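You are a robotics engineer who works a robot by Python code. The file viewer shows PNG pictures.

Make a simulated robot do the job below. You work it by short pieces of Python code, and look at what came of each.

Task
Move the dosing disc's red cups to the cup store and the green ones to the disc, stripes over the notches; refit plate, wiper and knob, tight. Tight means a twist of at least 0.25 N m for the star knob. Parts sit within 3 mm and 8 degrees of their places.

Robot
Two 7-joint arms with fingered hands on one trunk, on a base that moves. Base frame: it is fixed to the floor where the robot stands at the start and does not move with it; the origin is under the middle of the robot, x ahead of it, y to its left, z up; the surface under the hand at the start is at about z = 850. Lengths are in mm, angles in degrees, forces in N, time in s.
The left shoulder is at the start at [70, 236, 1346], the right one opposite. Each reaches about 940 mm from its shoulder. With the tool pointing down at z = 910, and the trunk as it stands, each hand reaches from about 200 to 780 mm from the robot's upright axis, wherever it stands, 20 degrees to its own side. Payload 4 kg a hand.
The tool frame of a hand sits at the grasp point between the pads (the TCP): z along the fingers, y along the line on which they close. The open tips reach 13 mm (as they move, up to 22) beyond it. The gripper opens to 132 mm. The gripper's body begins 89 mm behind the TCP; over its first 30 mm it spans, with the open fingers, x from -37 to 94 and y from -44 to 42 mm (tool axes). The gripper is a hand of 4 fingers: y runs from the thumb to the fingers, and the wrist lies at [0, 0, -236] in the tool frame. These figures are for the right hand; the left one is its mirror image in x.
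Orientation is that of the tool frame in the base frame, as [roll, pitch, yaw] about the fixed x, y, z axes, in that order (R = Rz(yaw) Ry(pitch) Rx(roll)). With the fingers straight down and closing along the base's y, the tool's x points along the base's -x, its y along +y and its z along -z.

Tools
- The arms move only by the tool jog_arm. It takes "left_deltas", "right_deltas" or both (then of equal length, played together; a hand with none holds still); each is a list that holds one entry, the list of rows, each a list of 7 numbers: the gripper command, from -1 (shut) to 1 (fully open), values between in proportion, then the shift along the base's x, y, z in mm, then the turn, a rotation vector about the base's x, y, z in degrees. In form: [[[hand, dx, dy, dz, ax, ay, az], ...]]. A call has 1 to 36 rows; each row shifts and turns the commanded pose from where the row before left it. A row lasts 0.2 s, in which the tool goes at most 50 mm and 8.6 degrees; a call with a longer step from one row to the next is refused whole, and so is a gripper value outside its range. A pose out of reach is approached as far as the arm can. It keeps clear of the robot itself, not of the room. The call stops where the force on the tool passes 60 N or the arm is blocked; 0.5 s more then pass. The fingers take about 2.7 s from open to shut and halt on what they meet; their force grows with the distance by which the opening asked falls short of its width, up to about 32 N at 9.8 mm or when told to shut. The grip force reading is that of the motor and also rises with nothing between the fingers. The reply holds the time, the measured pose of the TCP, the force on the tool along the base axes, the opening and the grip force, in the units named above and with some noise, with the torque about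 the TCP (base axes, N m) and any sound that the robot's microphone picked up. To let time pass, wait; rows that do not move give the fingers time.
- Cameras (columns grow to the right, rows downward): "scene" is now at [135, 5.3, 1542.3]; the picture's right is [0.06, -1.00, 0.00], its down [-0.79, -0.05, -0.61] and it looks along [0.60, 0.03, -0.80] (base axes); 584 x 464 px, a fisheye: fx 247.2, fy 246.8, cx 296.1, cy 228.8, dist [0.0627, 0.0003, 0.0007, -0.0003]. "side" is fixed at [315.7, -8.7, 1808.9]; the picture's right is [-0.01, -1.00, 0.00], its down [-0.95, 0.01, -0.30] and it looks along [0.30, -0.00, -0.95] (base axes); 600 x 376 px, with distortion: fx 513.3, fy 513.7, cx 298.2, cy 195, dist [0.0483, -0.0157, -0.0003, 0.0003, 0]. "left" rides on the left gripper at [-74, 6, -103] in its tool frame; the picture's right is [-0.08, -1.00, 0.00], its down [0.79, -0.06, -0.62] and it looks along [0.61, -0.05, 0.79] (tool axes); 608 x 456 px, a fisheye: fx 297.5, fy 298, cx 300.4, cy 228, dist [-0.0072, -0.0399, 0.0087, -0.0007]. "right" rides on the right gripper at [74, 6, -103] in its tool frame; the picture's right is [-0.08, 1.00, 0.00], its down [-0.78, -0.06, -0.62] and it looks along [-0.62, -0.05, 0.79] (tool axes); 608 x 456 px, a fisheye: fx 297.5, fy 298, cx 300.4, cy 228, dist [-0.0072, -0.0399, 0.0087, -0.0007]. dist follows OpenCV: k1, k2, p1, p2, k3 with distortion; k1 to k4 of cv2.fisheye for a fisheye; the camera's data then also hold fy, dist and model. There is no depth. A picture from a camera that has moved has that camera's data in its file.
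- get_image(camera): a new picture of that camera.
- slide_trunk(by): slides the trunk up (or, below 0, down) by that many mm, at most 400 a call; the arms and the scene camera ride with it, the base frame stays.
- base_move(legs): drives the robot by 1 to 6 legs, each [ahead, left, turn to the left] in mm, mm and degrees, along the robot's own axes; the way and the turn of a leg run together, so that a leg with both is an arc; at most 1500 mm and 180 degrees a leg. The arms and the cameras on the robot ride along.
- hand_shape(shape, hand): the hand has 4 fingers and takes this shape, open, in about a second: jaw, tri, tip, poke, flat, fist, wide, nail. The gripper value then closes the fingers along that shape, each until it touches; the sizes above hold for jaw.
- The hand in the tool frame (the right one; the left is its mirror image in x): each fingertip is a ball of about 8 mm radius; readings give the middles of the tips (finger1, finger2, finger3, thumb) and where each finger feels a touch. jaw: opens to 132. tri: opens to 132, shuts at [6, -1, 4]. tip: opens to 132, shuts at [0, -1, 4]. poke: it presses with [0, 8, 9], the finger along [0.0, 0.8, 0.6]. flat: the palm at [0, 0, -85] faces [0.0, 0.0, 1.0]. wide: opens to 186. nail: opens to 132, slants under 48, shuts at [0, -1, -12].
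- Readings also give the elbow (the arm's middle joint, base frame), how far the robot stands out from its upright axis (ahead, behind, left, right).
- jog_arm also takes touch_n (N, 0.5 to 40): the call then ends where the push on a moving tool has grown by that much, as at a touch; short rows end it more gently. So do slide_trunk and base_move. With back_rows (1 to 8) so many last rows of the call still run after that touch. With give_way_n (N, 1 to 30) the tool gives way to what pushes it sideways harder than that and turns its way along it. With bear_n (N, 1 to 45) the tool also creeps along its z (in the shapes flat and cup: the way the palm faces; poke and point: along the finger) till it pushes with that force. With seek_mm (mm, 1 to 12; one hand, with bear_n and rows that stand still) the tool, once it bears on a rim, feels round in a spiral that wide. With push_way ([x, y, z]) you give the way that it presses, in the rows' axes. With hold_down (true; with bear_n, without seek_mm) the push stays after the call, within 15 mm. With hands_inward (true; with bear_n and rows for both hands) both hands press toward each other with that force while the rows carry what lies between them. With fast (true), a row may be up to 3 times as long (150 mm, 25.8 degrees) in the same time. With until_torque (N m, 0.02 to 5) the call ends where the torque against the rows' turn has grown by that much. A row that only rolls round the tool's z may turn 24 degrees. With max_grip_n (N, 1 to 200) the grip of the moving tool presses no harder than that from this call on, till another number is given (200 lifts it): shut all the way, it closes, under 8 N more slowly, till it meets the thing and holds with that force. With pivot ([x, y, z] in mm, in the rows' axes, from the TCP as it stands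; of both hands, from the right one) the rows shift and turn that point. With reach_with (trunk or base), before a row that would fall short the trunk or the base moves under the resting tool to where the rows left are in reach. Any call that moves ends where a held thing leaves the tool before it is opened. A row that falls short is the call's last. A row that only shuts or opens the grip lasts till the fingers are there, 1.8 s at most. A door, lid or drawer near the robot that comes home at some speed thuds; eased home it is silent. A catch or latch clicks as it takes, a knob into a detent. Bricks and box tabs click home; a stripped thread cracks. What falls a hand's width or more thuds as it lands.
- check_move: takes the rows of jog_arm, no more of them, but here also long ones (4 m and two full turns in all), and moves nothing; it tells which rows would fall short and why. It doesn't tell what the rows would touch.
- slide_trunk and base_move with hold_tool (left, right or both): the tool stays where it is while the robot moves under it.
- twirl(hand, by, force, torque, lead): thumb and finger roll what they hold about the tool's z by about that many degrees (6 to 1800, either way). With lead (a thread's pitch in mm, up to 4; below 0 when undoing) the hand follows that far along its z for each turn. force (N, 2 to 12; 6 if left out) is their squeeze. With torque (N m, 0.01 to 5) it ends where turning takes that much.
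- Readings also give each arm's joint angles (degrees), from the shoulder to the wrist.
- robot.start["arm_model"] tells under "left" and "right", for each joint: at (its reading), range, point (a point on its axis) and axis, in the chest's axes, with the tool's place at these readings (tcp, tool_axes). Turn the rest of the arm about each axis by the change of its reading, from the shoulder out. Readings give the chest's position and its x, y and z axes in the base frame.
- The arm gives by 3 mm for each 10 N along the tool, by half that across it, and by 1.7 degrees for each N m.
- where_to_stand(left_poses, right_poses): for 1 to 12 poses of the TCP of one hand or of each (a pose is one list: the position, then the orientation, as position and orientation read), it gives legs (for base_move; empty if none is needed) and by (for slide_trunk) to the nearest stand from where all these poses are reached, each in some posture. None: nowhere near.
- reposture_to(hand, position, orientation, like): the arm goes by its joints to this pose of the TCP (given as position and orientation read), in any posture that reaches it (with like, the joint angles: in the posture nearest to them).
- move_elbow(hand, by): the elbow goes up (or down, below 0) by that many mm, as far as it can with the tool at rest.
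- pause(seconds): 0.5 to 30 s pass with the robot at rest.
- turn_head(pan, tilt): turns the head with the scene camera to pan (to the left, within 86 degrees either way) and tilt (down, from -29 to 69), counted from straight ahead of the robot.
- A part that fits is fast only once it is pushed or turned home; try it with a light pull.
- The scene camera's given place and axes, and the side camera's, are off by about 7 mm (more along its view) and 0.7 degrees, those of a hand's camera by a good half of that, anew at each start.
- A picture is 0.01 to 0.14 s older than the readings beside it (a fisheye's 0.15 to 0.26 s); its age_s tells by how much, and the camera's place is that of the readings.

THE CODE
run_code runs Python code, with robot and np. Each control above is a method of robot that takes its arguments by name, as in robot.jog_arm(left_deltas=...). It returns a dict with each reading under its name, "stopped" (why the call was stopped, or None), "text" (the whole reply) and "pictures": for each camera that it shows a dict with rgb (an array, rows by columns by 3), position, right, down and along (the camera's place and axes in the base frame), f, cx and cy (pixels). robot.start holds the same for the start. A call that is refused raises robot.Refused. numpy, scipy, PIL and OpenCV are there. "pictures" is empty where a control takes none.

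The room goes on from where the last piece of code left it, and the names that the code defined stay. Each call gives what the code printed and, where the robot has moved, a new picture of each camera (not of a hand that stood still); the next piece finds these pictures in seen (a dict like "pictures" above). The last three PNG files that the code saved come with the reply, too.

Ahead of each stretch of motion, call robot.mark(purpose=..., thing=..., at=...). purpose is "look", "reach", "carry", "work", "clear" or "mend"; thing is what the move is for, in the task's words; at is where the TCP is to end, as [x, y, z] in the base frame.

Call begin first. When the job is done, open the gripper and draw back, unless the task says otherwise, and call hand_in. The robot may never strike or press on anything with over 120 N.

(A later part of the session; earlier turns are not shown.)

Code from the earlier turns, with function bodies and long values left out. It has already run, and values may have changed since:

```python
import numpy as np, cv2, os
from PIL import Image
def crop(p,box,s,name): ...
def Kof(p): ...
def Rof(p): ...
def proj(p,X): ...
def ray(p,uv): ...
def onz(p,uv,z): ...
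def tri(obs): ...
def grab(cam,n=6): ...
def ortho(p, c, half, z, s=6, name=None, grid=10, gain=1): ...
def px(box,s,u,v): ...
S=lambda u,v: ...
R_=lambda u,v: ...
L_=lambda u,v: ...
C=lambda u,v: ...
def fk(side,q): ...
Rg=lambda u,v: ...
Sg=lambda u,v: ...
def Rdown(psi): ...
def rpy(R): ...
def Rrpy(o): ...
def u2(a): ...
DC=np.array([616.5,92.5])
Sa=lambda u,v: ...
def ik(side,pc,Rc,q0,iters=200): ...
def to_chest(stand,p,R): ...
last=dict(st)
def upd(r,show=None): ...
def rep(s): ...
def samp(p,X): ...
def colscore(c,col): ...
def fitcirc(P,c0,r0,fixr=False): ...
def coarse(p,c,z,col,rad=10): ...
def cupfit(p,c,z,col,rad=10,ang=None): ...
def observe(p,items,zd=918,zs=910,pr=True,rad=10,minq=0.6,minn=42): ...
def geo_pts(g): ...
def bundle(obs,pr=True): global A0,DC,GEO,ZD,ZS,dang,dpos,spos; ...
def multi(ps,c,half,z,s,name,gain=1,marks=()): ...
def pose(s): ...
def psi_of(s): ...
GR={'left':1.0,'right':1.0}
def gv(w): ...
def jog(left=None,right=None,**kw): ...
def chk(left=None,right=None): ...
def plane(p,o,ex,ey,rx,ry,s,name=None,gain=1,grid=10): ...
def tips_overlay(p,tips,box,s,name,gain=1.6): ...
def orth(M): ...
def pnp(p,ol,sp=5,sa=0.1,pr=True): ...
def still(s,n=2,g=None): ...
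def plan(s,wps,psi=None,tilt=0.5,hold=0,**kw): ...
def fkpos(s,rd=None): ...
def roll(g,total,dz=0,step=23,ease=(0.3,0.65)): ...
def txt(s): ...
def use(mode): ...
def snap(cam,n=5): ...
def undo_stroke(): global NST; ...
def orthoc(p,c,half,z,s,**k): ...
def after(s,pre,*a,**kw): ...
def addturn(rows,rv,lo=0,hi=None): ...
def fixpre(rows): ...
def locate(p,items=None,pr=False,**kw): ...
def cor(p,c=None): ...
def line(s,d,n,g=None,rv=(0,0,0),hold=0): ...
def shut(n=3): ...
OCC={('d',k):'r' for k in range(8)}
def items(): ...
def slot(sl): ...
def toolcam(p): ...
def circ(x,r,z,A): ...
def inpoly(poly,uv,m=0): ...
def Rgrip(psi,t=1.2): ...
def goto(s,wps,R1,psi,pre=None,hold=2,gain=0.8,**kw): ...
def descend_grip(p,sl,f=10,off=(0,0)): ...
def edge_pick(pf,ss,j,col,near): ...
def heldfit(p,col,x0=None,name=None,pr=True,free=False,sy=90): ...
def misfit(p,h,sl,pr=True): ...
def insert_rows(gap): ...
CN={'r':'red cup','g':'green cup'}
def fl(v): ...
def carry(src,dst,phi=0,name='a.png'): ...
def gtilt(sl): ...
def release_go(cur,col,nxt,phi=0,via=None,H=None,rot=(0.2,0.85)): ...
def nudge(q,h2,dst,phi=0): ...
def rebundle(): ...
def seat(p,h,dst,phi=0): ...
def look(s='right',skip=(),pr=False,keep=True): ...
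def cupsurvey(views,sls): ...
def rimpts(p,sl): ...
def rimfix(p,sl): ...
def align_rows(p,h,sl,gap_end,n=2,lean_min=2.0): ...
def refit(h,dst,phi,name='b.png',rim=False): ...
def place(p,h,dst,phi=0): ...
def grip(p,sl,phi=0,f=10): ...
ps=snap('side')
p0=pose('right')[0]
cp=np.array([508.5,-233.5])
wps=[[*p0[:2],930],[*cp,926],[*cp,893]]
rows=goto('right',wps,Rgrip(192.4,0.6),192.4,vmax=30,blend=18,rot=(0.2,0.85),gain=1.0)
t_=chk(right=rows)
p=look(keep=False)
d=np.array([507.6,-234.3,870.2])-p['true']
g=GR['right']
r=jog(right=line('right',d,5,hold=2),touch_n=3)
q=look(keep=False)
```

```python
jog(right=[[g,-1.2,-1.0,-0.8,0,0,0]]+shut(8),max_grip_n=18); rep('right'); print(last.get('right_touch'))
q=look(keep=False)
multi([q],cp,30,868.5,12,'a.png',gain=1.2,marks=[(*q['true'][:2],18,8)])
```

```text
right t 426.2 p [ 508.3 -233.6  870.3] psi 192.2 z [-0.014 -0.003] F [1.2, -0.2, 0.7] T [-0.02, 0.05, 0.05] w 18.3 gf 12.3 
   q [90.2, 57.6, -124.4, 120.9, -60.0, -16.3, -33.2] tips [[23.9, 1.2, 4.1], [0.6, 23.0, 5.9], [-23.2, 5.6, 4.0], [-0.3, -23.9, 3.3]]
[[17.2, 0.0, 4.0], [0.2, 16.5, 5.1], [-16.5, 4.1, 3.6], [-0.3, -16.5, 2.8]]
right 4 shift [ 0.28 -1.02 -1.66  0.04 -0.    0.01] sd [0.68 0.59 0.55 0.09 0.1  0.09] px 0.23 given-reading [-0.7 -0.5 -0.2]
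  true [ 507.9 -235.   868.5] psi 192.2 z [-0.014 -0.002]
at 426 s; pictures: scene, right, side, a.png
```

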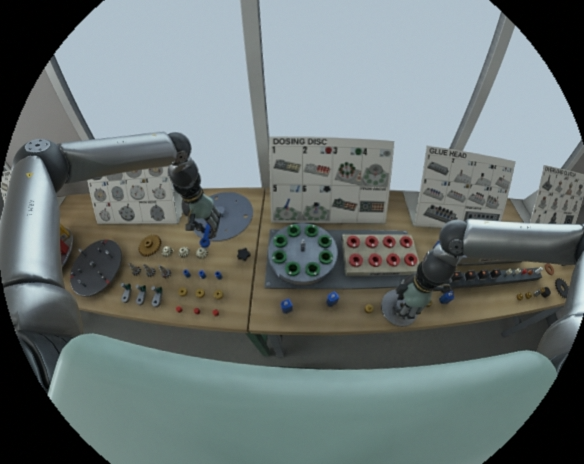

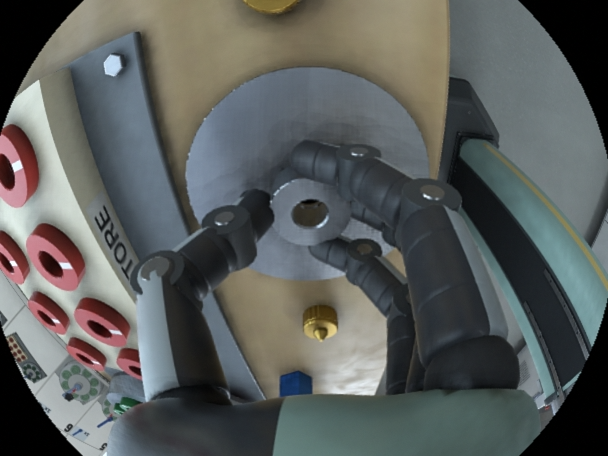

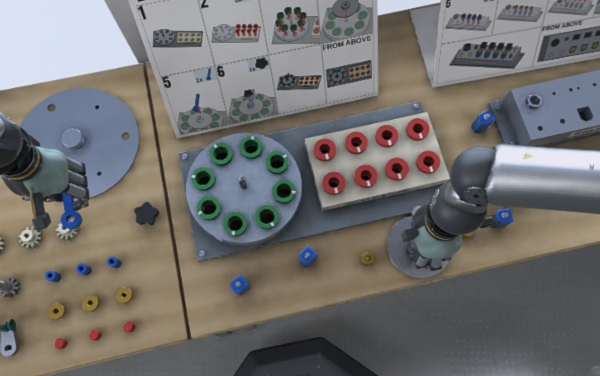

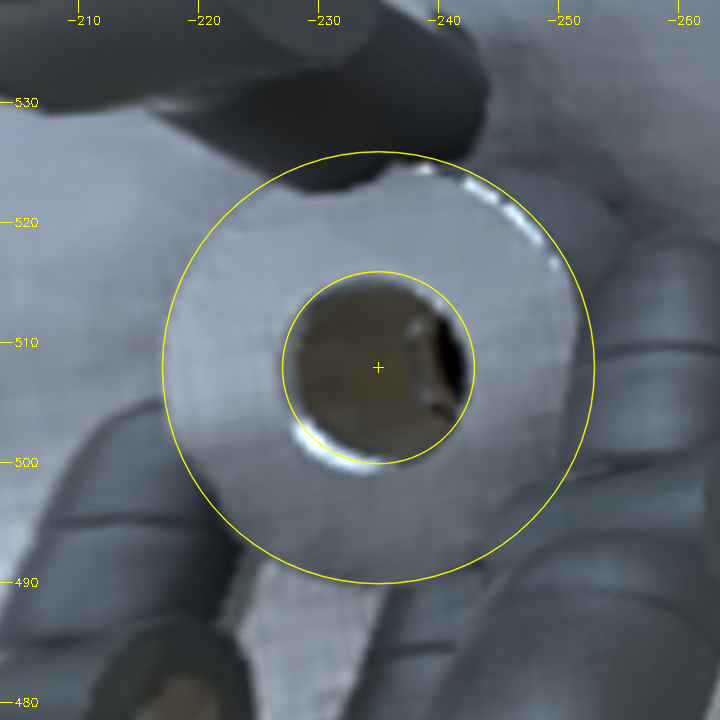

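```python
p0=pose('right')[0]
robot.mark(purpose='carry',thing='plate',at=fl([*DC,926]))
pre=shut(1)+[[-1,0,0,2,0,0,0],[-1,0,0,5,0,0,0],[-1,0,0,10,0,0,0]]
rows=goto('right',[[*p0[:2],955],[*DC,996],[*DC,978]],Rgrip(192.4,0.7),192.4,pre=pre,vmax=32,blend=25,gain=1.0)
t_=chk(right=rows); print(len(rows)); assert 'every row is in reach' in t_, t_
r=jog(right=rows); rep('right'); print(r['stopped'], last.get('right_touch'))
p=look(keep=False,pr=True)
multi([p],p['true'][:2],30,p['true'][2],12,'a.png',gain=1.2,marks=[(*p['true'][:2],18,8)])
```

```text
22
right t 431.3 p [616.3  91.4 976.8] psi 192.2 z [-0.008  0.002] F [1.0, -1.1, -4.6] T [0.0, 0.02, -0.04] w 17.5 gf 17.9 
   q [97.7, 4.7, -111.9, 82.0, -69.8, 10.6, -14.4] tips [[22.5, -0.2, 4.9], [0.1, 23.4, 5.2], [-23.2, 6.2, 4.5], [-0.5, -23.3, 4.0]]
None [[16.3, 0.7, 3.9], [-0.2, 18.2, 4.7], [-17.9, 4.3, 5.1], [0.1, -16.0, 2.9]]
right d 5 [602.5  16.1] [-1.8 -2.8] r 13.9 e 0.12 n 69 da 0.4 q 0.93
right d 6 [660.4  28.7] [-0.8 -2.7] r 14.0 e 0.21 n 69 da 0.8 q 0.94
right 2 shift [ 1.33  2.83 -2.75  0.   -0.    0.01] sd [0.33 0.32 0.59 0.1  0.1  0.09] px 0.04 given-reading [-0.5 -0.3  0.3]
  true [617.1  93.9 974.3] psi 192.3 z [-0.007  0.002]
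at 431 s; pictures: scene, right, side, a.png
```

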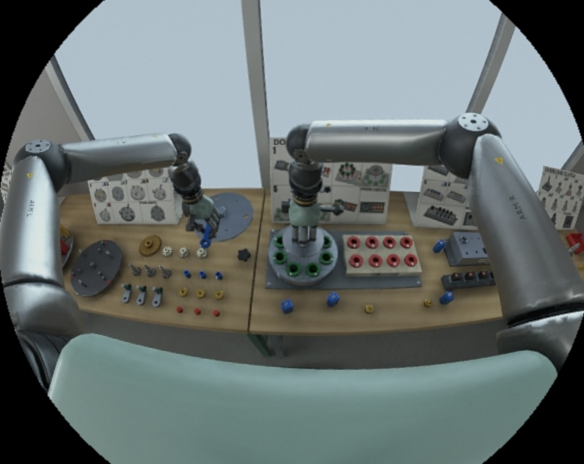

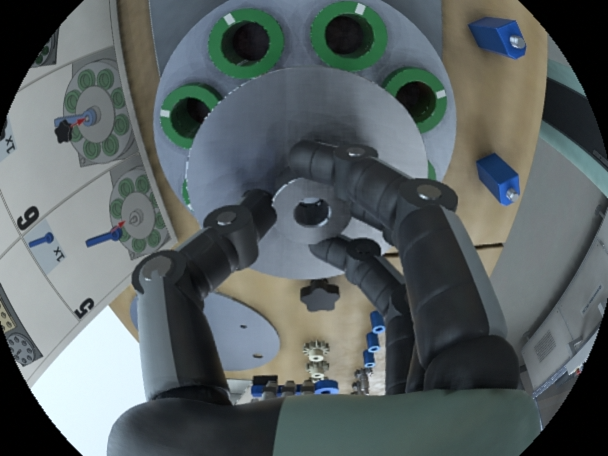

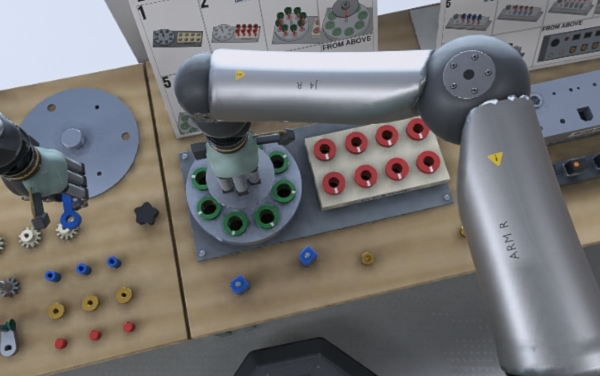

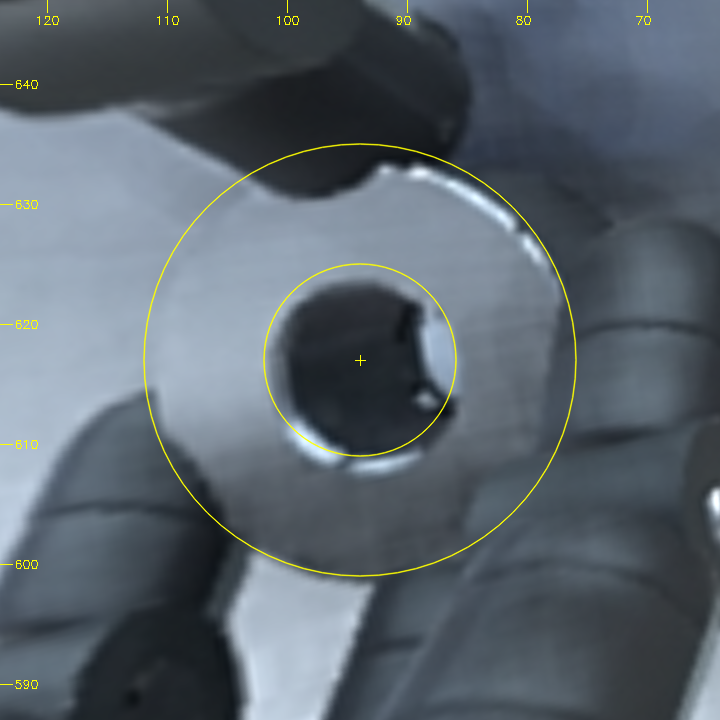

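```python
rows=[[-1,1.5,0.2,-1.5,0,0,0]]+[[-1,0,0,-3.5,0,0,0]]*4+[[-1,0,0,-5,0,0,0]]*5+[[-1,0,0,-3,0,0,0]]*2+[[-1,0,0,-2,0,0,0]]*3
r=jog(right=rows,touch_n=3.5); rep('right')
q=look(keep=False,pr=True)
multi([q],q['true'][:2],30,q['true'][2],12,'a.png',gain=1.2,marks=[(*q['true'][:2],18,8)])
```

```text
STOPPED: stopped in row 11 (right hand): the force on the tool changed by as much as was asked; the commanded pose now lies on the row's line, as far along as the tool got
right t 434.0 p [619.2  92.6 940.9] psi 192.2 z [-0.004  0.001] F [1.9, 1.6, -4.7] T [0.02, -0.01, 0.01] w 17.3 gf 18.2 
   q [94.1, 3.6, -113.8, 78.9, -67.4, 8.5, -15.9] tips [[22.5, -0.2, 4.9], [-0.1, 23.5, 5.3], [-23.2, 4.8, 4.9], [-0.5, -23.3, 4.0]]
right d 4 [555.9  49.5] [ 0.7 -0.9] r 14.0 e 0.11 n 50 da -1.2 q 0.70
right d 5 [604.5  18.2] [ 0.3 -0.8] r 14.0 e 0.08 n 49 da -0.1 q 0.82
right d 6 [662.3  30.7] [ 1.1 -0.7] r 14.1 e 0.13 n 58 da 0.5 q 0.88
right d 7 [693.4  80.2] [ 0.7 -0.2] r 14.1 e 0.07 n 49 da 1.0 q 0.67
right 4 shift [-0.57  0.64 -0.41  0.02  0.07 -0.1 ] sd [0.36 0.26 0.27 0.1  0.11 0.08] px 0.42 given-reading [-0.3 -0.3  0.1]
  true [618.3  93.  940.7] psi 192.1 z [-0.005  0.002]
at 434 s; pictures: scene, right, side, a.png
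```

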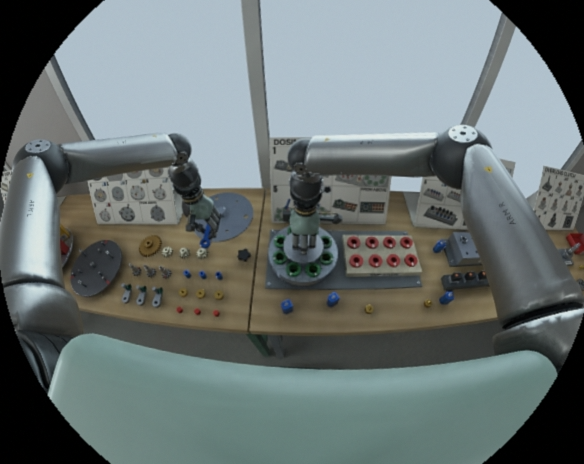

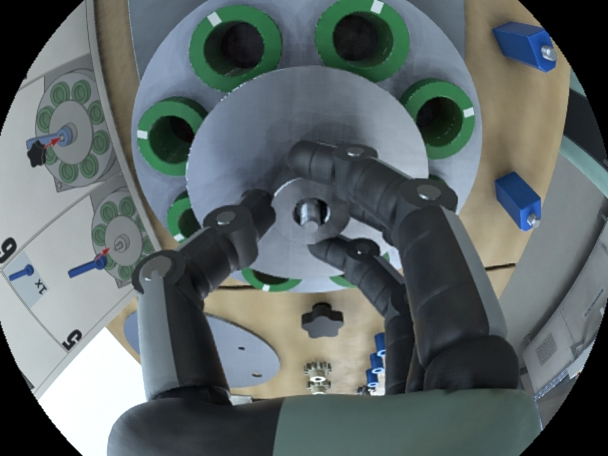

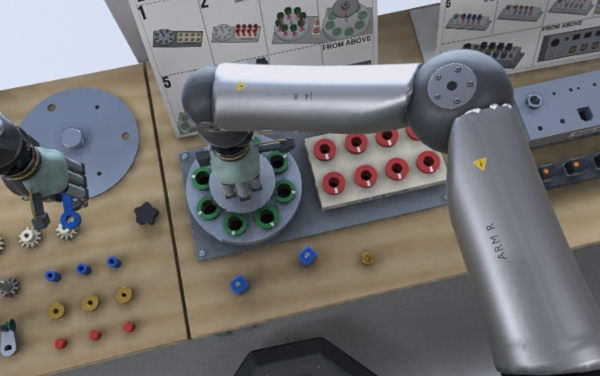

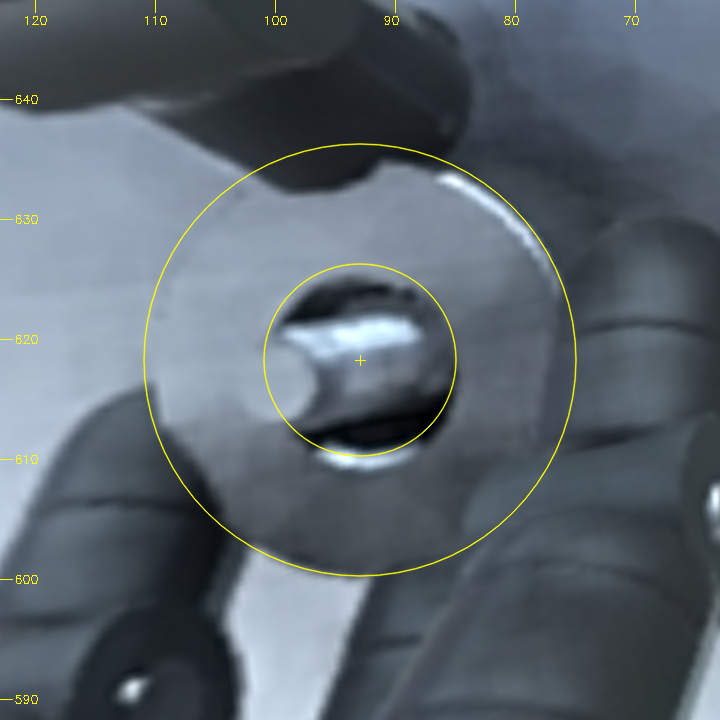

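```python
rows=[[-1,0.2,0.9,-2,0,0,0]]+[[-1,0,0,-4,0,0,0]]*2+[[-1,0,0,-2.5,0,0,0]]*2+[[-1,0,0,-1.5,0,0,0]]*3
r=jog(right=rows,touch_n=4.5); rep('right')
q=look(keep=False,pr=True)
multi([q],DC,110,909,4,'a.png',gain=1.2,marks=[(*DC,60)])
```

```text
STOPPED: stopped in row 7 (right hand): the force on the tool changed by as much as was asked; the commanded pose now lies on the row's line, as far along as the tool got
right t 436.0 p [618.1  92.7 926.4] psi 192.2 z [-0.008  0.002] F [2.3, 1.6, -4.0] T [0.0, 0.06, -0.02] w 17.1 gf 17.9 
   q [92.7, 3.1, -114.5, 77.7, -66.5, 7.8, -16.5] tips [[22.5, -0.2, 4.9], [0.5, 21.8, 5.7], [-23.2, 4.8, 4.9], [0.3, -23.2, 2.6]]
right d 1 [630.7 168.5] [-0.4 -0.4] r 13.8 e 0.21 n 51 da -0.1 q 0.68
right d 4 [555.4  50. ] [ 0.3 -0.4] r 14.0 e 0.09 n 52 da -1.1 q 0.73
right d 5 [604.   18.9] [-0.3 -0. ] r 13.9 e 0.12 n 52 da -0.4 q 0.77
right d 6 [661.3  31.5] [0.2 0.1] r 14.0 e 0.15 n 55 da 0.5 q 0.85
right d 7 [692.5  80.5] [-0.2  0.1] r 14.0 e 0.16 n 55 da 1.3 q 0.77
right 5 shift [ 0.15 -0.13  0.19  0.05  0.08 -0.12] sd [0.31 0.21 0.2  0.09 0.11 0.06] px 0.33 given-reading [-0.4  0.1 -0.1]
  true [617.8  92.8 926.5] psi 192.1 z [-0.009  0.002]
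at 436 s; pictures: scene, right, side, a.png
```

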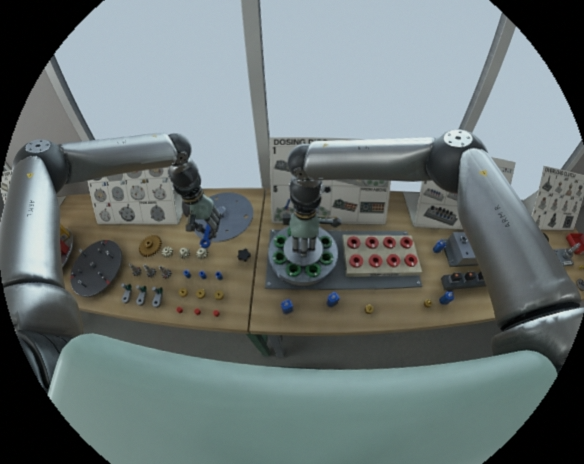

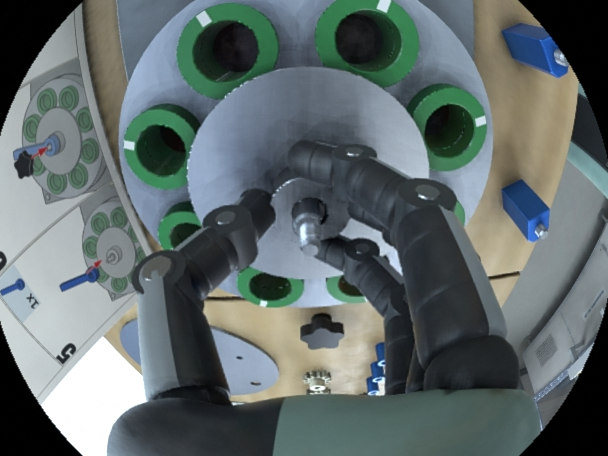

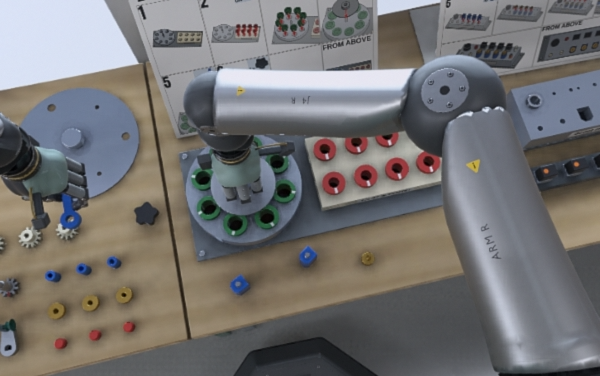

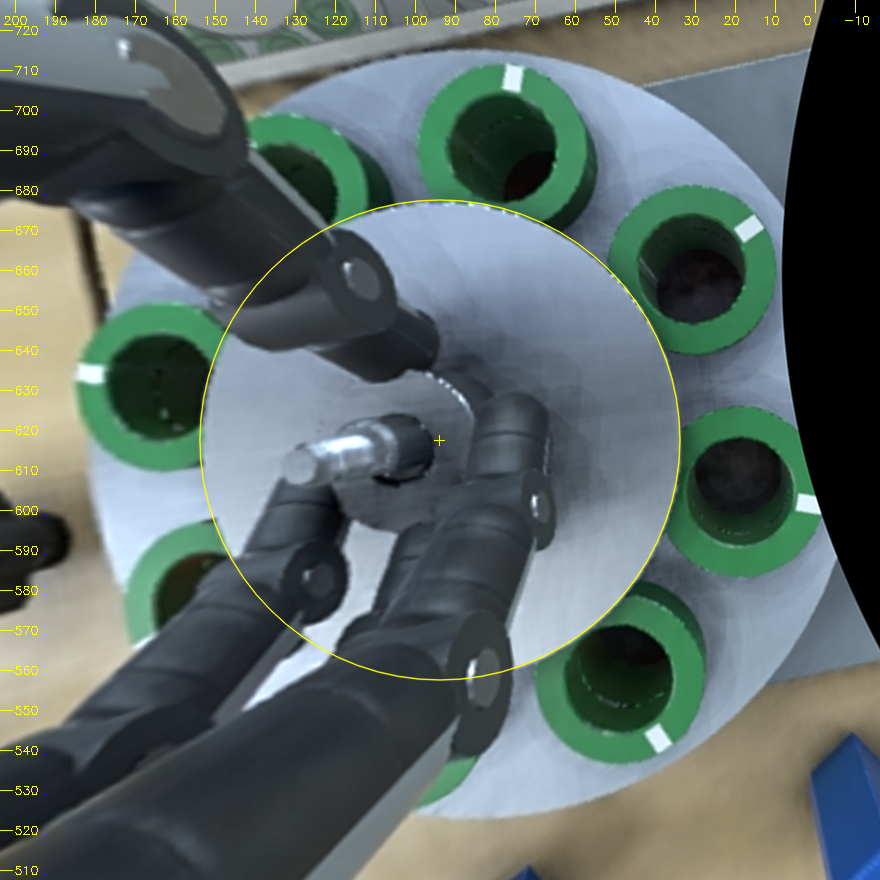

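```python
r=jog(right=[[-1,0,0.5,-1.0,0,0,0]]+shut(2)); rep('right')
p0=pose('right')[0]; g=gv(54); RP=np.array([645,-125,968.])
robot.mark(purpose='clear',thing='plate',at=fl(RP))
jog(right=[[g,0,0,0,0,0,0]])
rows=goto('right',[[*p0[:2],990],RP],Rgrip(190,0),190,vmax=34,blend=20,gain=1.0)
t_=chk(right=rows); assert 'every row is in reach' in t_, t_
r=jog(right=rows); rep('right')
p=look(keep=False)
ps=snap('side')
ol=observe(ps,items(),ZD,ZS,rad=5)
multi([ps],DC,110,909,4,'a.png',gain=1.2,marks=[(*DC,60)])
crop(p,(230,310,380,400),6,'b.png')
rep('left')
```

```text
right t 436.6 p [618.1  92.8 926.2] psi 192.0 z [-0.007 -0.001] F [3.3, -1.1, -0.9] T [-0.01, 0.07, 0.0] w 17.1 gf 18.1 
   q [92.6, 3.0, -114.5, 77.5, -66.6, 7.8, -16.5] tips [[22.5, -0.2, 4.9], [0.5, 21.8, 5.7], [-23.2, 4.8, 4.9], [0.3, -23.2, 2.6]]
right t 442.6 p [ 643.8 -125.1  966.9] psi 190.3 z [ 0.002 -0.001] F [0.5, -0.2, 0.7] T [0.01, 0.0, 0.01] w 54.2 gf 0.0 
   q [99.7, 36.3, -116.6, 100.1, -68.2, 3.8, -27.5] tips [[22.3, 34.4, 6.0], [0.2, 35.1, 4.6], [-23.3, 35.5, 4.8], [-0.4, -36.8, 4.3]]
right 7 shift [ 0.05  0.29 -0.1   0.02 -0.01  0.09] sd [0.34 0.29 0.35 0.09 0.09 0.06] px 0.33 given-reading [-0.1 -0.5 -0. ]
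  true [ 643.6 -125.3  966.8] psi 190.4 z [ 0.002 -0.002]
side d 0 [679.7 137.4] [-0.4  0. ] r 13.4 e 0.18 n 51 da 0.6 q 0.69
side d 1 [630.7 169.1] [-0.4  0.2] r 13.5 e 0.18 n 52 da -0.8 q 0.73
side d 2 [573.9 156.3] [-0.2 -0.1] r 13.7 e 0.11 n 51 da -1.1 q 0.77
side d 3 [543.1 107.3] [ 0.4 -0. ] r 13.6 e 0.19 n 49 da 2.1 q 0.76
side d 4 [555.2  50. ] [ 0.1 -0.4] r 13.5 e 0.19 n 52 da -0.4 q 0.77
side d 5 [604.   18.9] [-0.2  0. ] r 13.7 e 0.07 n 50 da 0.7 q 0.72
side d 6 [661.6  31.4] [0.4 0. ] r 13.4 e 0.14 n 51 da 0.3 q 0.72
side d 7 [692.9  80.7] [0.2 0.2] r 13.4 e 0.19 n 49 da 0.5 q 0.69
side s 0 [624.1 -75.3] [0.  0.4] r 10.0 e 0.10 n 65 da 1.2 q 0.86
side s 3 [ 664.2 -257.1] [0.1 0.2] r 10.1 e 0.08 n 66 da -0.1 q 0.85
side s 4 [692.5 -60.2] [-0.1  0.5] r 10.0 e 0.12 n 65 da 0.9 q 0.86
left t 442.6 p [591.9 398.9 943.6] psi 281.8 z [-0.003  0.005] F [0.2, 0.0, -0.6] T [0.0, 0.0, 0.0] w 9.3 gf 20.1 
   q [102.2, 41.1, -127.6, 88.1, -60.9, 9.8, 48.2] tips [[-23.5, 14.2, 5.5], [0.6, 12.3, 4.7], [23.0, 10.5, 5.0], [-0.1, -14.5, 3.7]]
at 443 s; pictures: scene, right, side, a.png, b.png
```

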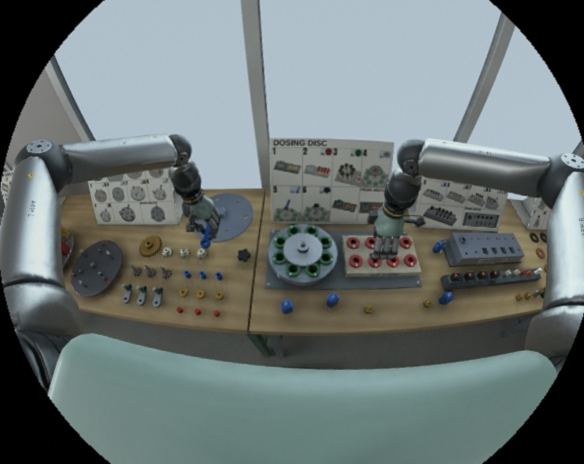

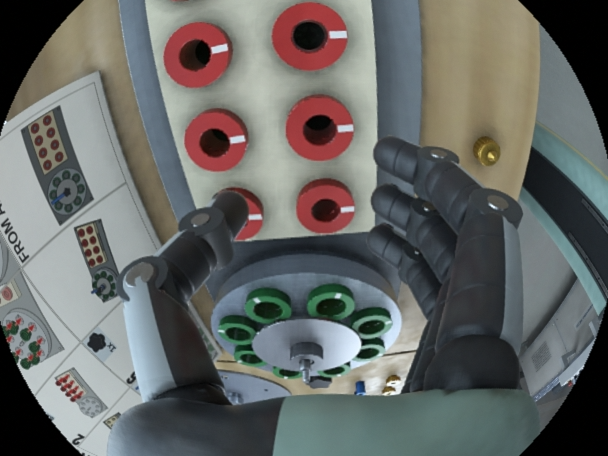

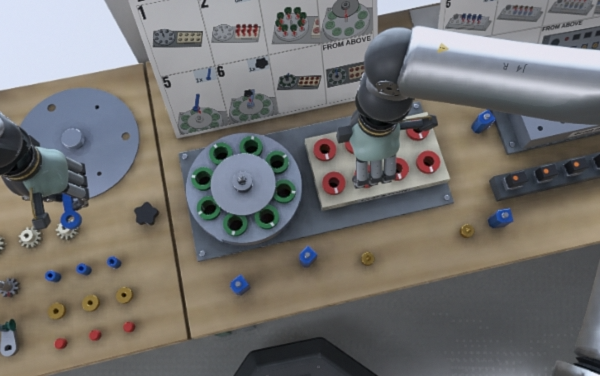

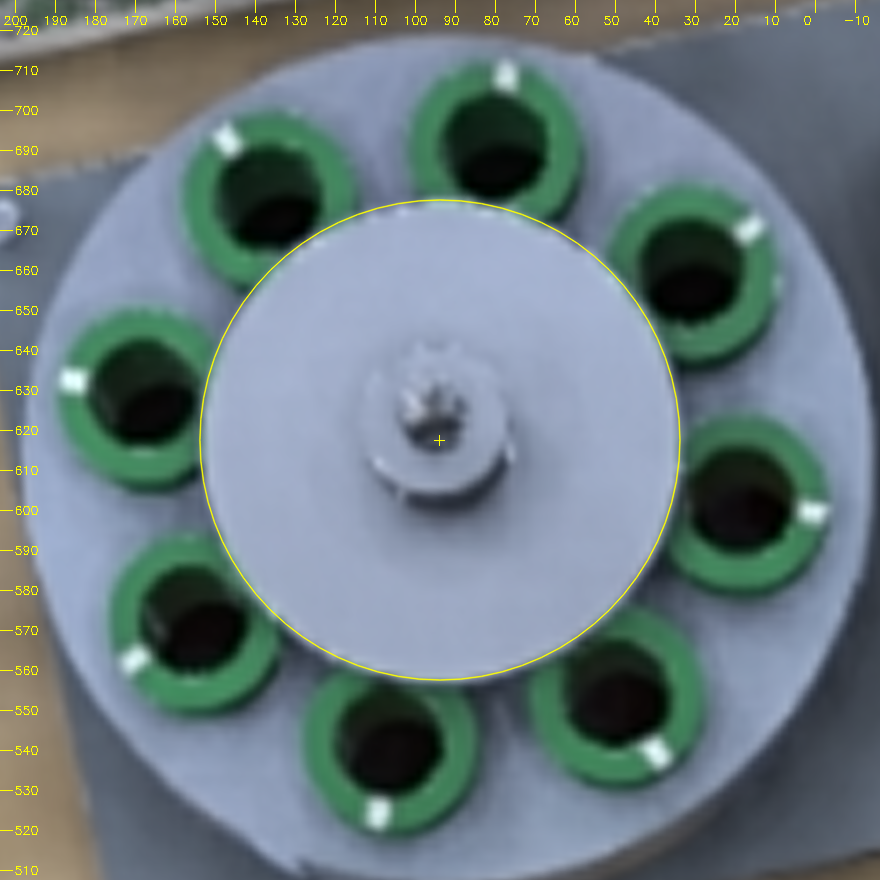

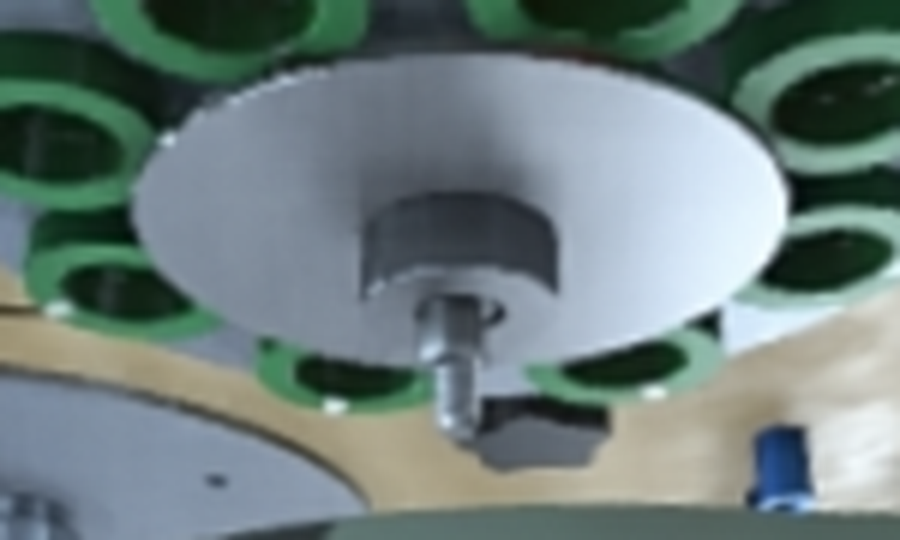

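```python
pl=snap('left'); ql=toolcam(pl)
crop(pl,(230,60,400,330),4,'a.png')
def tortho(q,c,half,z,s,name=None,marks=(),gain=1.2):
    # tool frame plane: picture up = -x (toward the left camera), right = -y
    hx,hy=(half,half) if np.isscalar(half) else half
    xs=c[0]-hx+(np.arange(int(2*hx*s))+.5)/s; ys=c[1]+hy-(np.arange(int(2*hy*s))+.5)/s
    X,Y=np.meshgrid(xs,ys,indexing='ij'); uv=proj(q,np.c_[X.ravel(),Y.ravel(),np.full(X.size,z)]).astype(np.float32)
    im=cv2.remap(np.asarray(q['rgb'],np.float32),uv[:,0].reshape(X.shape),uv[:,1].reshape(X.shape),cv2.INTER_CUBIC)
    im=np.clip(im*gain,0,255).astype(np.uint8)
    for x in np.arange(np.ceil((c[0]-hx)/5)*5,c[0]+hx,5):
        v=int((x-c[0]+hx)*s); cv2.line(im,(0,v),(12,v),(255,255,0),1); cv2.putText(im,str(int(x)),(14,v+4),0,0.4,(255,255,0),1)
    for y in np.arange(np.ceil((c[1]-hy)/5)*5,c[1]+hy,5):
        u=int((c[1]+hy-y)*s); cv2.line(im,(u,0),(u,12),(255,255,0),1); cv2.putText(im,str(int(y)),(u-12,24),0,0.4,(255,255,0),1)
    for m in marks:
        u,v=(c[1]+hy-m[1])*s-.5,(m[0]-c[0]+hx)*s-.5
        cv2.drawMarker(im,(int(round(u)),int(round(v))),(255,255,0),0,10,1)
        for rr in m[2:]: cv2.circle(im,(int(u*16),int(v*16)),int(rr*s*16),(255,255,0),1,cv2.LINE_AA,4)
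    if name: Image.fromarray(im).save(name)
    return im
tortho(ql,(-20,0),(45,25),0,10,'b.png',marks=[(-46,0,7,15)])
Image.fromarray(np.asarray(pl['rgb'],np.uint8)).save('c.png')
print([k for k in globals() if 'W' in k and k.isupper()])
```

```text
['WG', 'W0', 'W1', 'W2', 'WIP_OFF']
at 443 s; pictures: a.png, b.png, c.png
```

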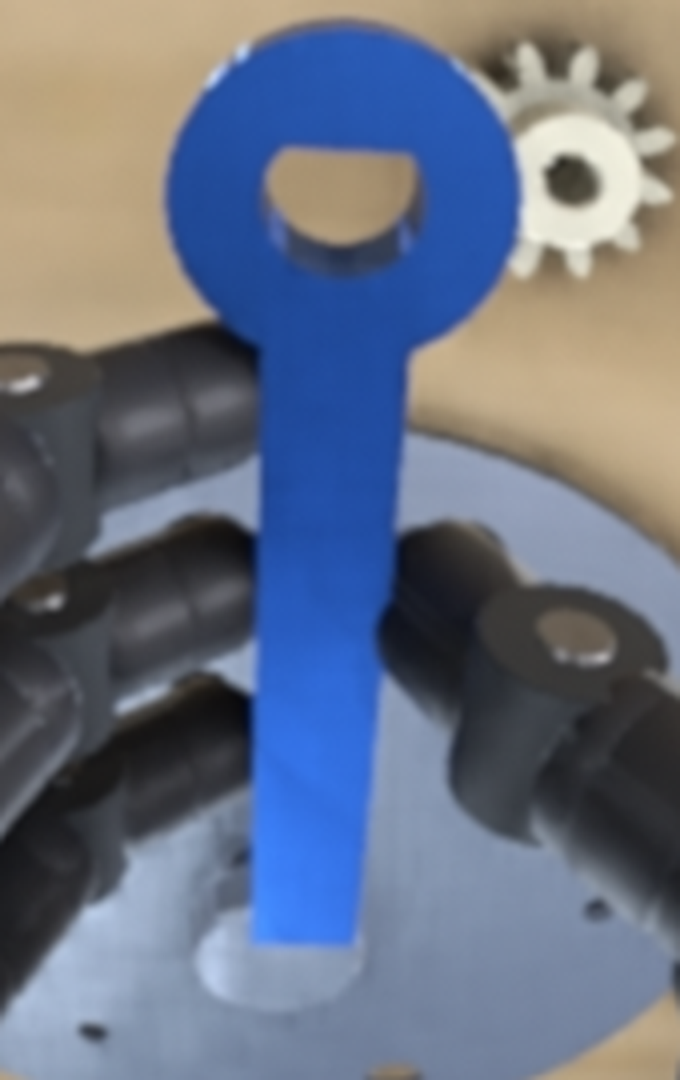

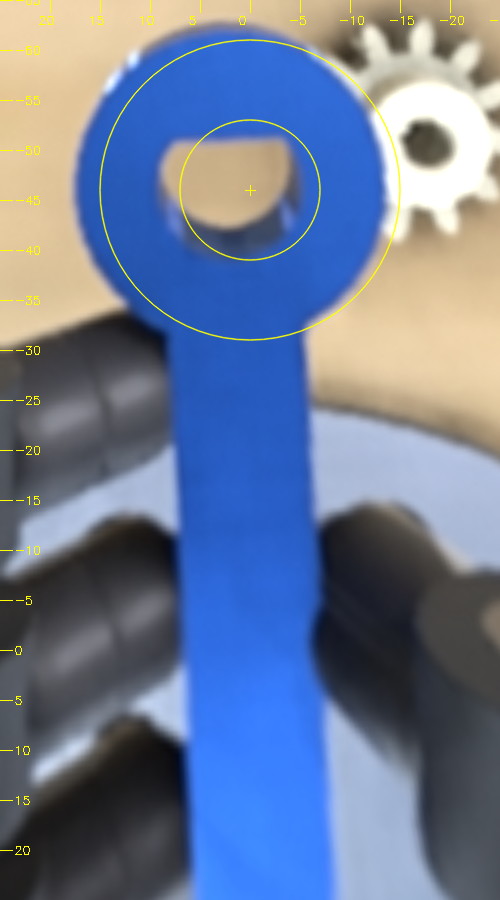

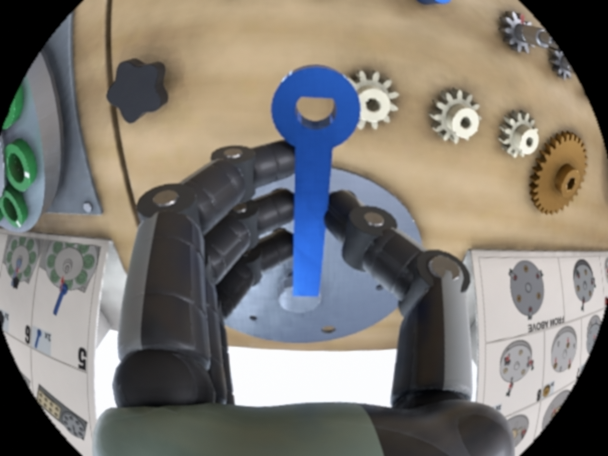

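```python
WH=np.array([-46.0,1.9,2.0]); psiW=279.8
Rw=Rdown(psiW); tw=np.r_[DC,968]-Rw@WH; print(tw)
robot.mark(purpose='carry',thing='wiper',at=fl([*tw[:2],938]))
p0=pose('left')[0]
rows=goto('left',[[p0[0]+12,p0[1]-50,985],[*tw[:2],990],tw],Rw,psiW,vmax=36,blend=25,gain=1.0)
t_=chk(left=rows); print(len(rows)); assert 'every row is in reach' in t_, t_
r=jog(left=rows); rep('left')
pl=look('left',keep=False,pr=True); pr_=look('right',keep=False)
tortho(toolcam(pl),(-20,0),(45,25),2,10,'a.png',marks=[(*WH[:2],7,15.8)])
crop(pr_,(230,310,380,400),6,'b.png')
```

```text
[662.66199211 103.60423436 970.        ]
14
left t 446.1 p [661.7 104.3 969.4] psi 279.8 z [ 0.    -0.002] F [0.0, 0.2, -0.7] T [0.0, 0.01, 0.02] w 9.3 gf 20.1 
   q [97.8, 3.9, -116.3, 72.2, -67.3, 14.9, 69.4] tips [[-23.5, 14.2, 5.5], [0.6, 12.3, 4.7], [23.0, 10.5, 5.0], [-0.1, -14.5, 3.7]]
left d 1 [630.4 170. ] [-0.6  1.1] r 13.7 e 0.10 n 54 da -1.1 q 0.75
left d 2 [573.9 157.4] [-0.2  0.9] r 13.8 e 0.11 n 54 da -1.0 q 0.78
left d 5 [604.   20.7] [-0.2  1.7] r 13.7 e 0.10 n 51 da 1.4 q 0.75
left d 6 [661.6  32.9] [0.4 1.6] r 13.8 e 0.12 n 46 da 0.3 q 0.71
left 4 shift [ 0.32 -1.48  0.61  0.05  0.05 -0.11] sd [0.33 0.37 0.24 0.1  0.1  0.06] px 0.4 given-reading [-0.4 -0.8  0.6]
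  true [661.6 102.  970.5] psi 279.7 z [-0.    -0.001]
right 7 shift [-0.02  0.7  -0.41  0.01 -0.02  0.04] sd [0.34 0.3  0.33 0.08 0.1  0.06] px 0.38 given-reading [-0.7 -0.8 -0. ]
  true [ 644.4 -125.8  966.5] psi 190.4 z [ 0.002 -0.   ]
at 446 s; pictures: scene, left, side, a.png, b.png
```

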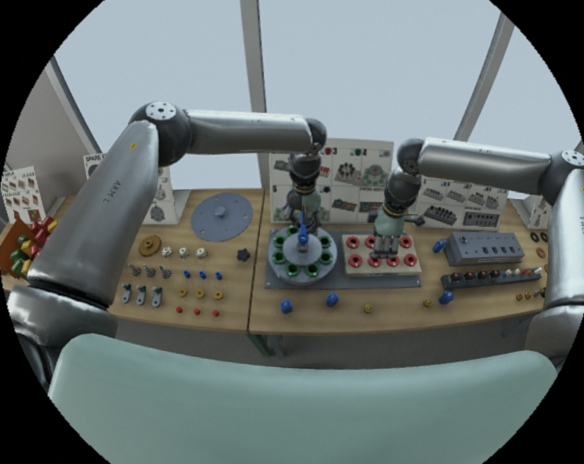

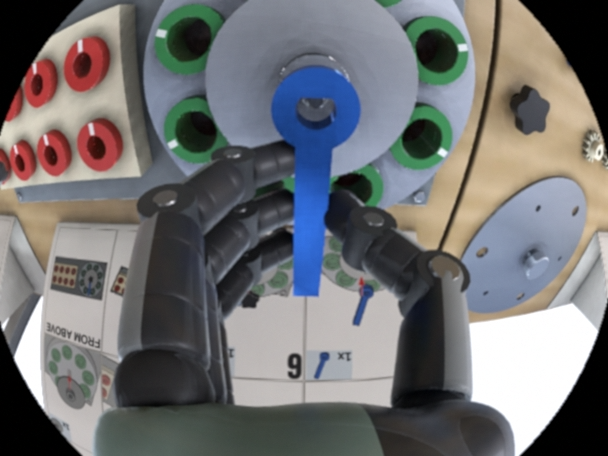

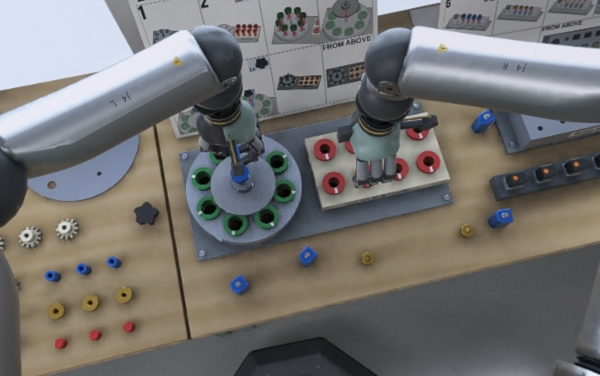

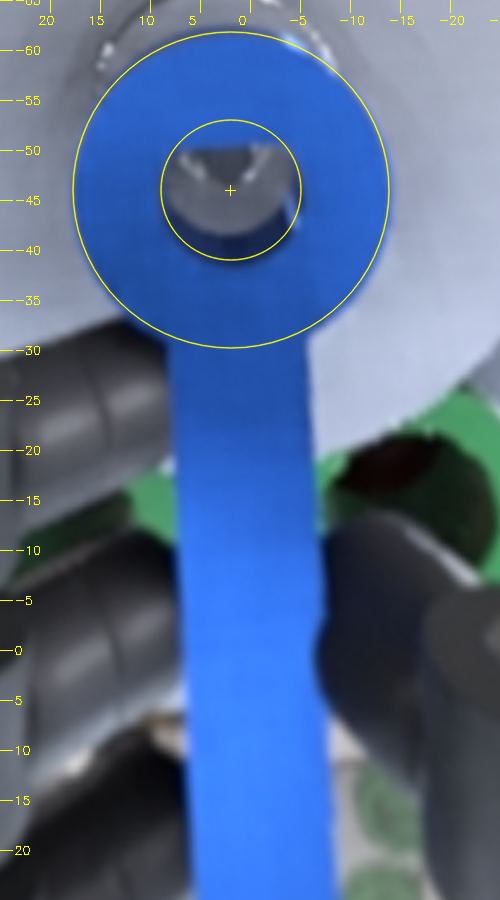

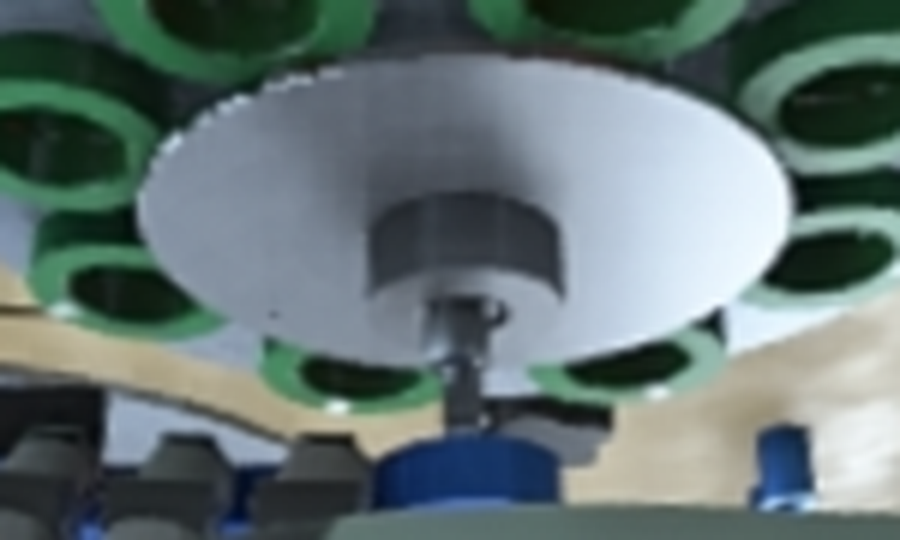

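```python
def zoomov(p,box,s,circles,name,gain=1.0,gamma=0.7):
    im=np.array(crop(p,box,s,name)); im=np.ascontiguousarray(np.clip(255*(im/255.*gain)**gamma,0,255).astype(np.uint8))
    for q_,P,cc in circles:
        for u in (proj(q_,P)-box[:2]+.5)*s-.5: cv2.circle(im,(int(round(u[0])),int(round(u[1]))),1,cc,-1)
    Image.fromarray(im).save(name)
A=np.radians(np.arange(0,360,6.))
ring=lambda c,r,z:np.c_[c[0]+r*np.cos(A),c[1]+r*np.sin(A),np.full(len(A),z)]
zoomov(pl,(280,50,352,140),10,[(pl['fix'],ring(DC,4,949),(255,255,0)),(pl['fix'],ring(DC,18,925),(0,255,0)),(toolcam(pl),ring(WH,7,2),(255,0,0)),(toolcam(pl),ring(WH,7,14),(255,0,255))],'a.png')
hub=pl['true']+pl['Rtrue']@WH; print(hub, DC-hub[:2])
zoomov(pr_,(270,330,350,400),10,[(pr_['fix'],ring(DC,4,949),(255,255,0)),(pr_['fix'],ring(DC,6,935),(255,255,0)),(pr_['fix'],ring(DC,18,925),(0,255,0)),(pr_['fix'],ring(hub,16,hub[2]-12),(255,0,0)),(pr_['fix'],ring(hub,16,hub[2]),(255,0,255))],'b.png')
multi([pl],DC,75,909,6,'c.png',gain=1.0,marks=[(*DC,60)])
```

```text
[616.58179899  92.30586249 968.53343612] [1.07482784 1.59645989]
at 446 s; pictures: a.png, b.png, c.png
```

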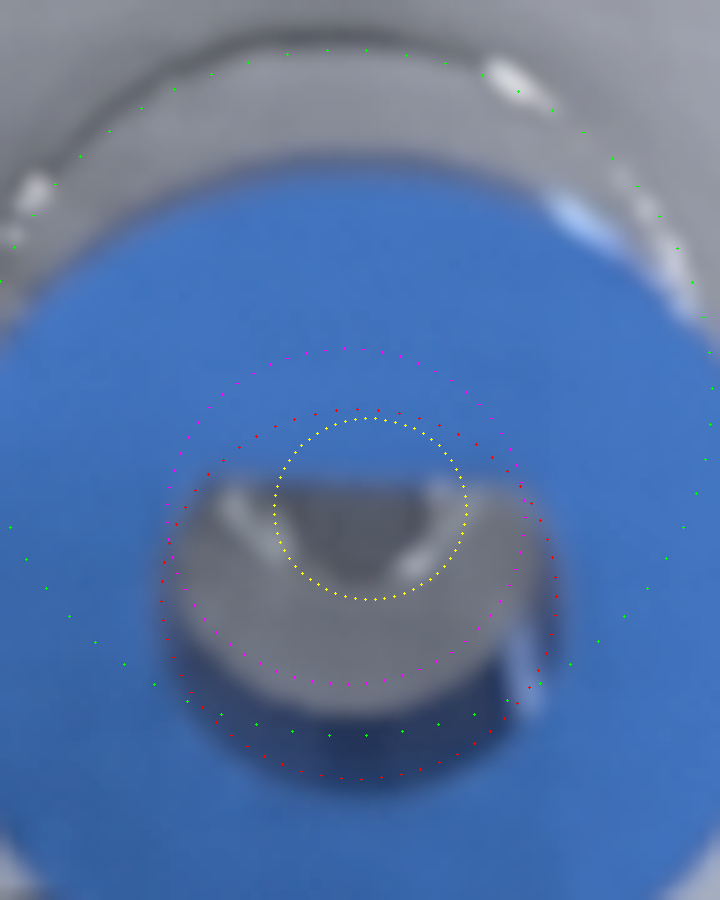

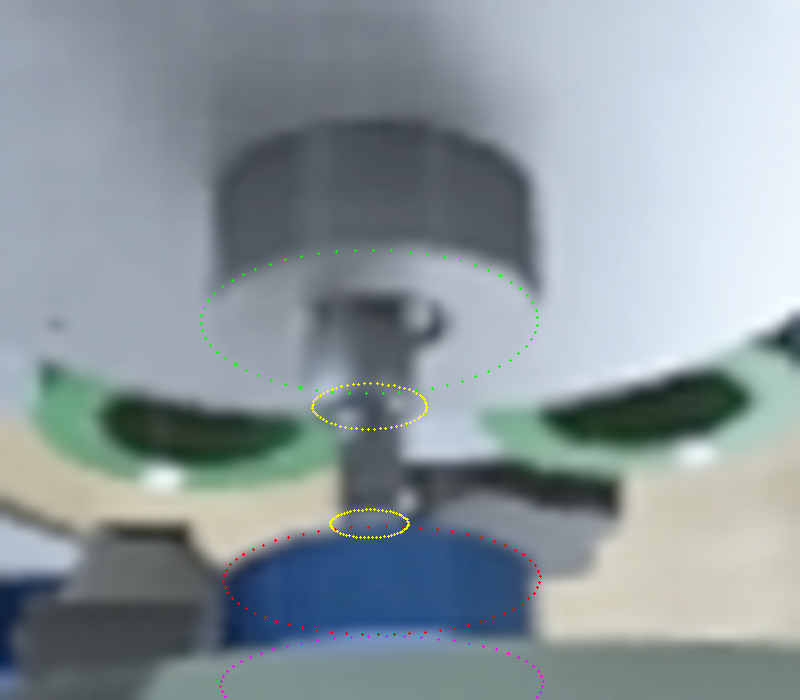

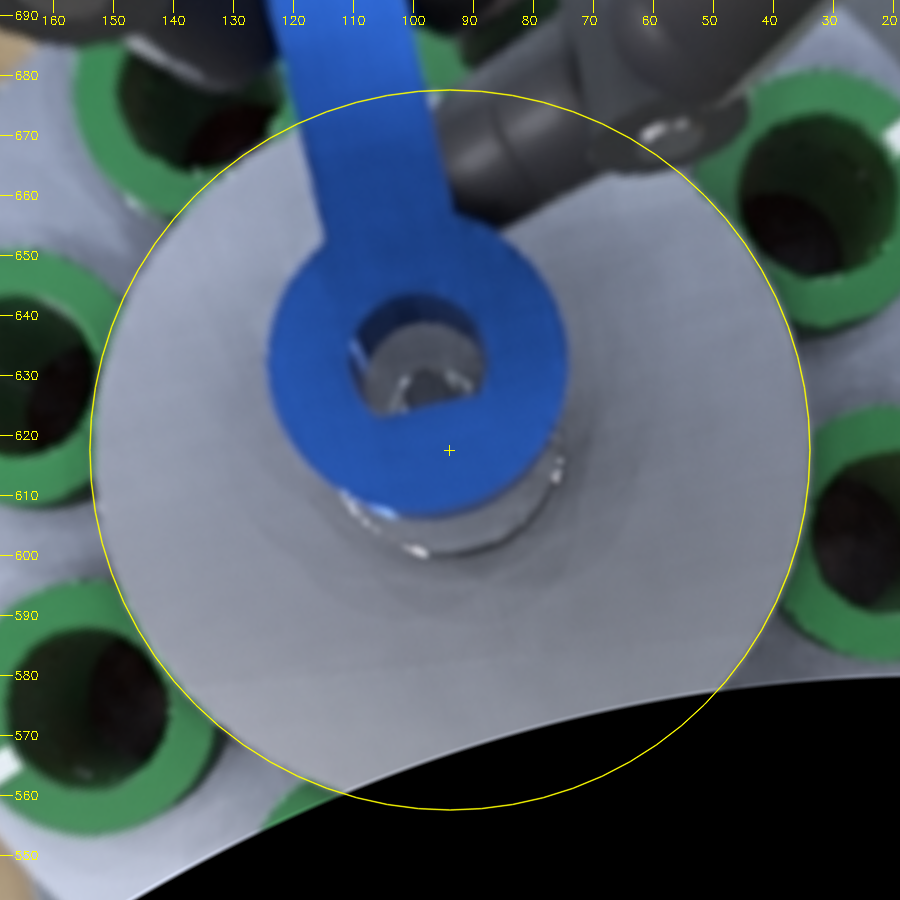

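```python
r=jog(left=[[-1,0.9,1.0,-2,0,0,0]]+[[-1,0,0,-4,0,0,0]]*3+[[-1,0,0,-3,0,0,0],[-1,0,0,-1.5,0,0,0]]+shut(2),touch_n=3); rep('left')
pl=look('left',keep=False); pr_=look('right',keep=False)
hub=pl['true']+pl['Rtrue']@WH; print(hub, DC-hub[:2])
zoomov(pl,(280,50,352,140),10,[(pl['fix'],ring(DC,4,949),(255,255,0)),(pl['fix'],ring(DC,6,935),(0,255,0)),(toolcam(pl),ring(WH,7,2),(255,0,0)),(toolcam(pl),ring(WH,7,14),(255,0,255))],'a.png')
zoomov(pr_,(270,330,350,400),10,[(pr_['fix'],ring(DC,6,935),(255,255,0)),(pr_['fix'],ring(DC,18,925),(0,255,0)),(pr_['fix'],ring(hub,16,hub[2]-12),(255,0,0)),(pr_['fix'],ring(hub,16,hub[2]),(255,0,255))],'b.png')
tortho(toolcam(pl),WH[:2],20,2,20,'c.png',marks=[(*WH[:2],7,15.8)])
```

```text
left t 447.9 p [662.1 104.7 950.6] psi 279.8 z [ 0.    -0.002] F [0.5, -0.1, -1.0] T [-0.02, 0.03, -0.02] w 9.3 gf 20.2 
   q [95.8, 3.5, -117.1, 71.0, -66.1, 13.8, 68.8] tips [[-23.5, 14.2, 5.5], [0.6, 12.3, 4.7], [23.0, 10.5, 5.0], [-0.1, -14.5, 3.7]]
left 4 shift [-0.87 -0.46  0.3   0.05  0.07 -0.08] sd [0.31 0.34 0.2  0.1  0.11 0.06] px 0.34 given-reading [0.  0.  1.1]
  true [661.2 104.3 951.9] psi 279.7 z [-0. -0.]
right 7 shift [-0.03  0.99 -0.47  0.   -0.03  0.03] sd [0.34 0.3  0.33 0.08 0.1  0.06] px 0.39 given-reading [-0.7 -0.8 -0. ]
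  true [ 644.4 -125.6  966.4] psi 190.4 z [ 0.002 -0.   ]
[616.14526881  94.63058752 949.916256  ] [ 1.51135803 -0.72826513]
at 448 s; pictures: scene, left, side, a.png, b.png, c.png
```

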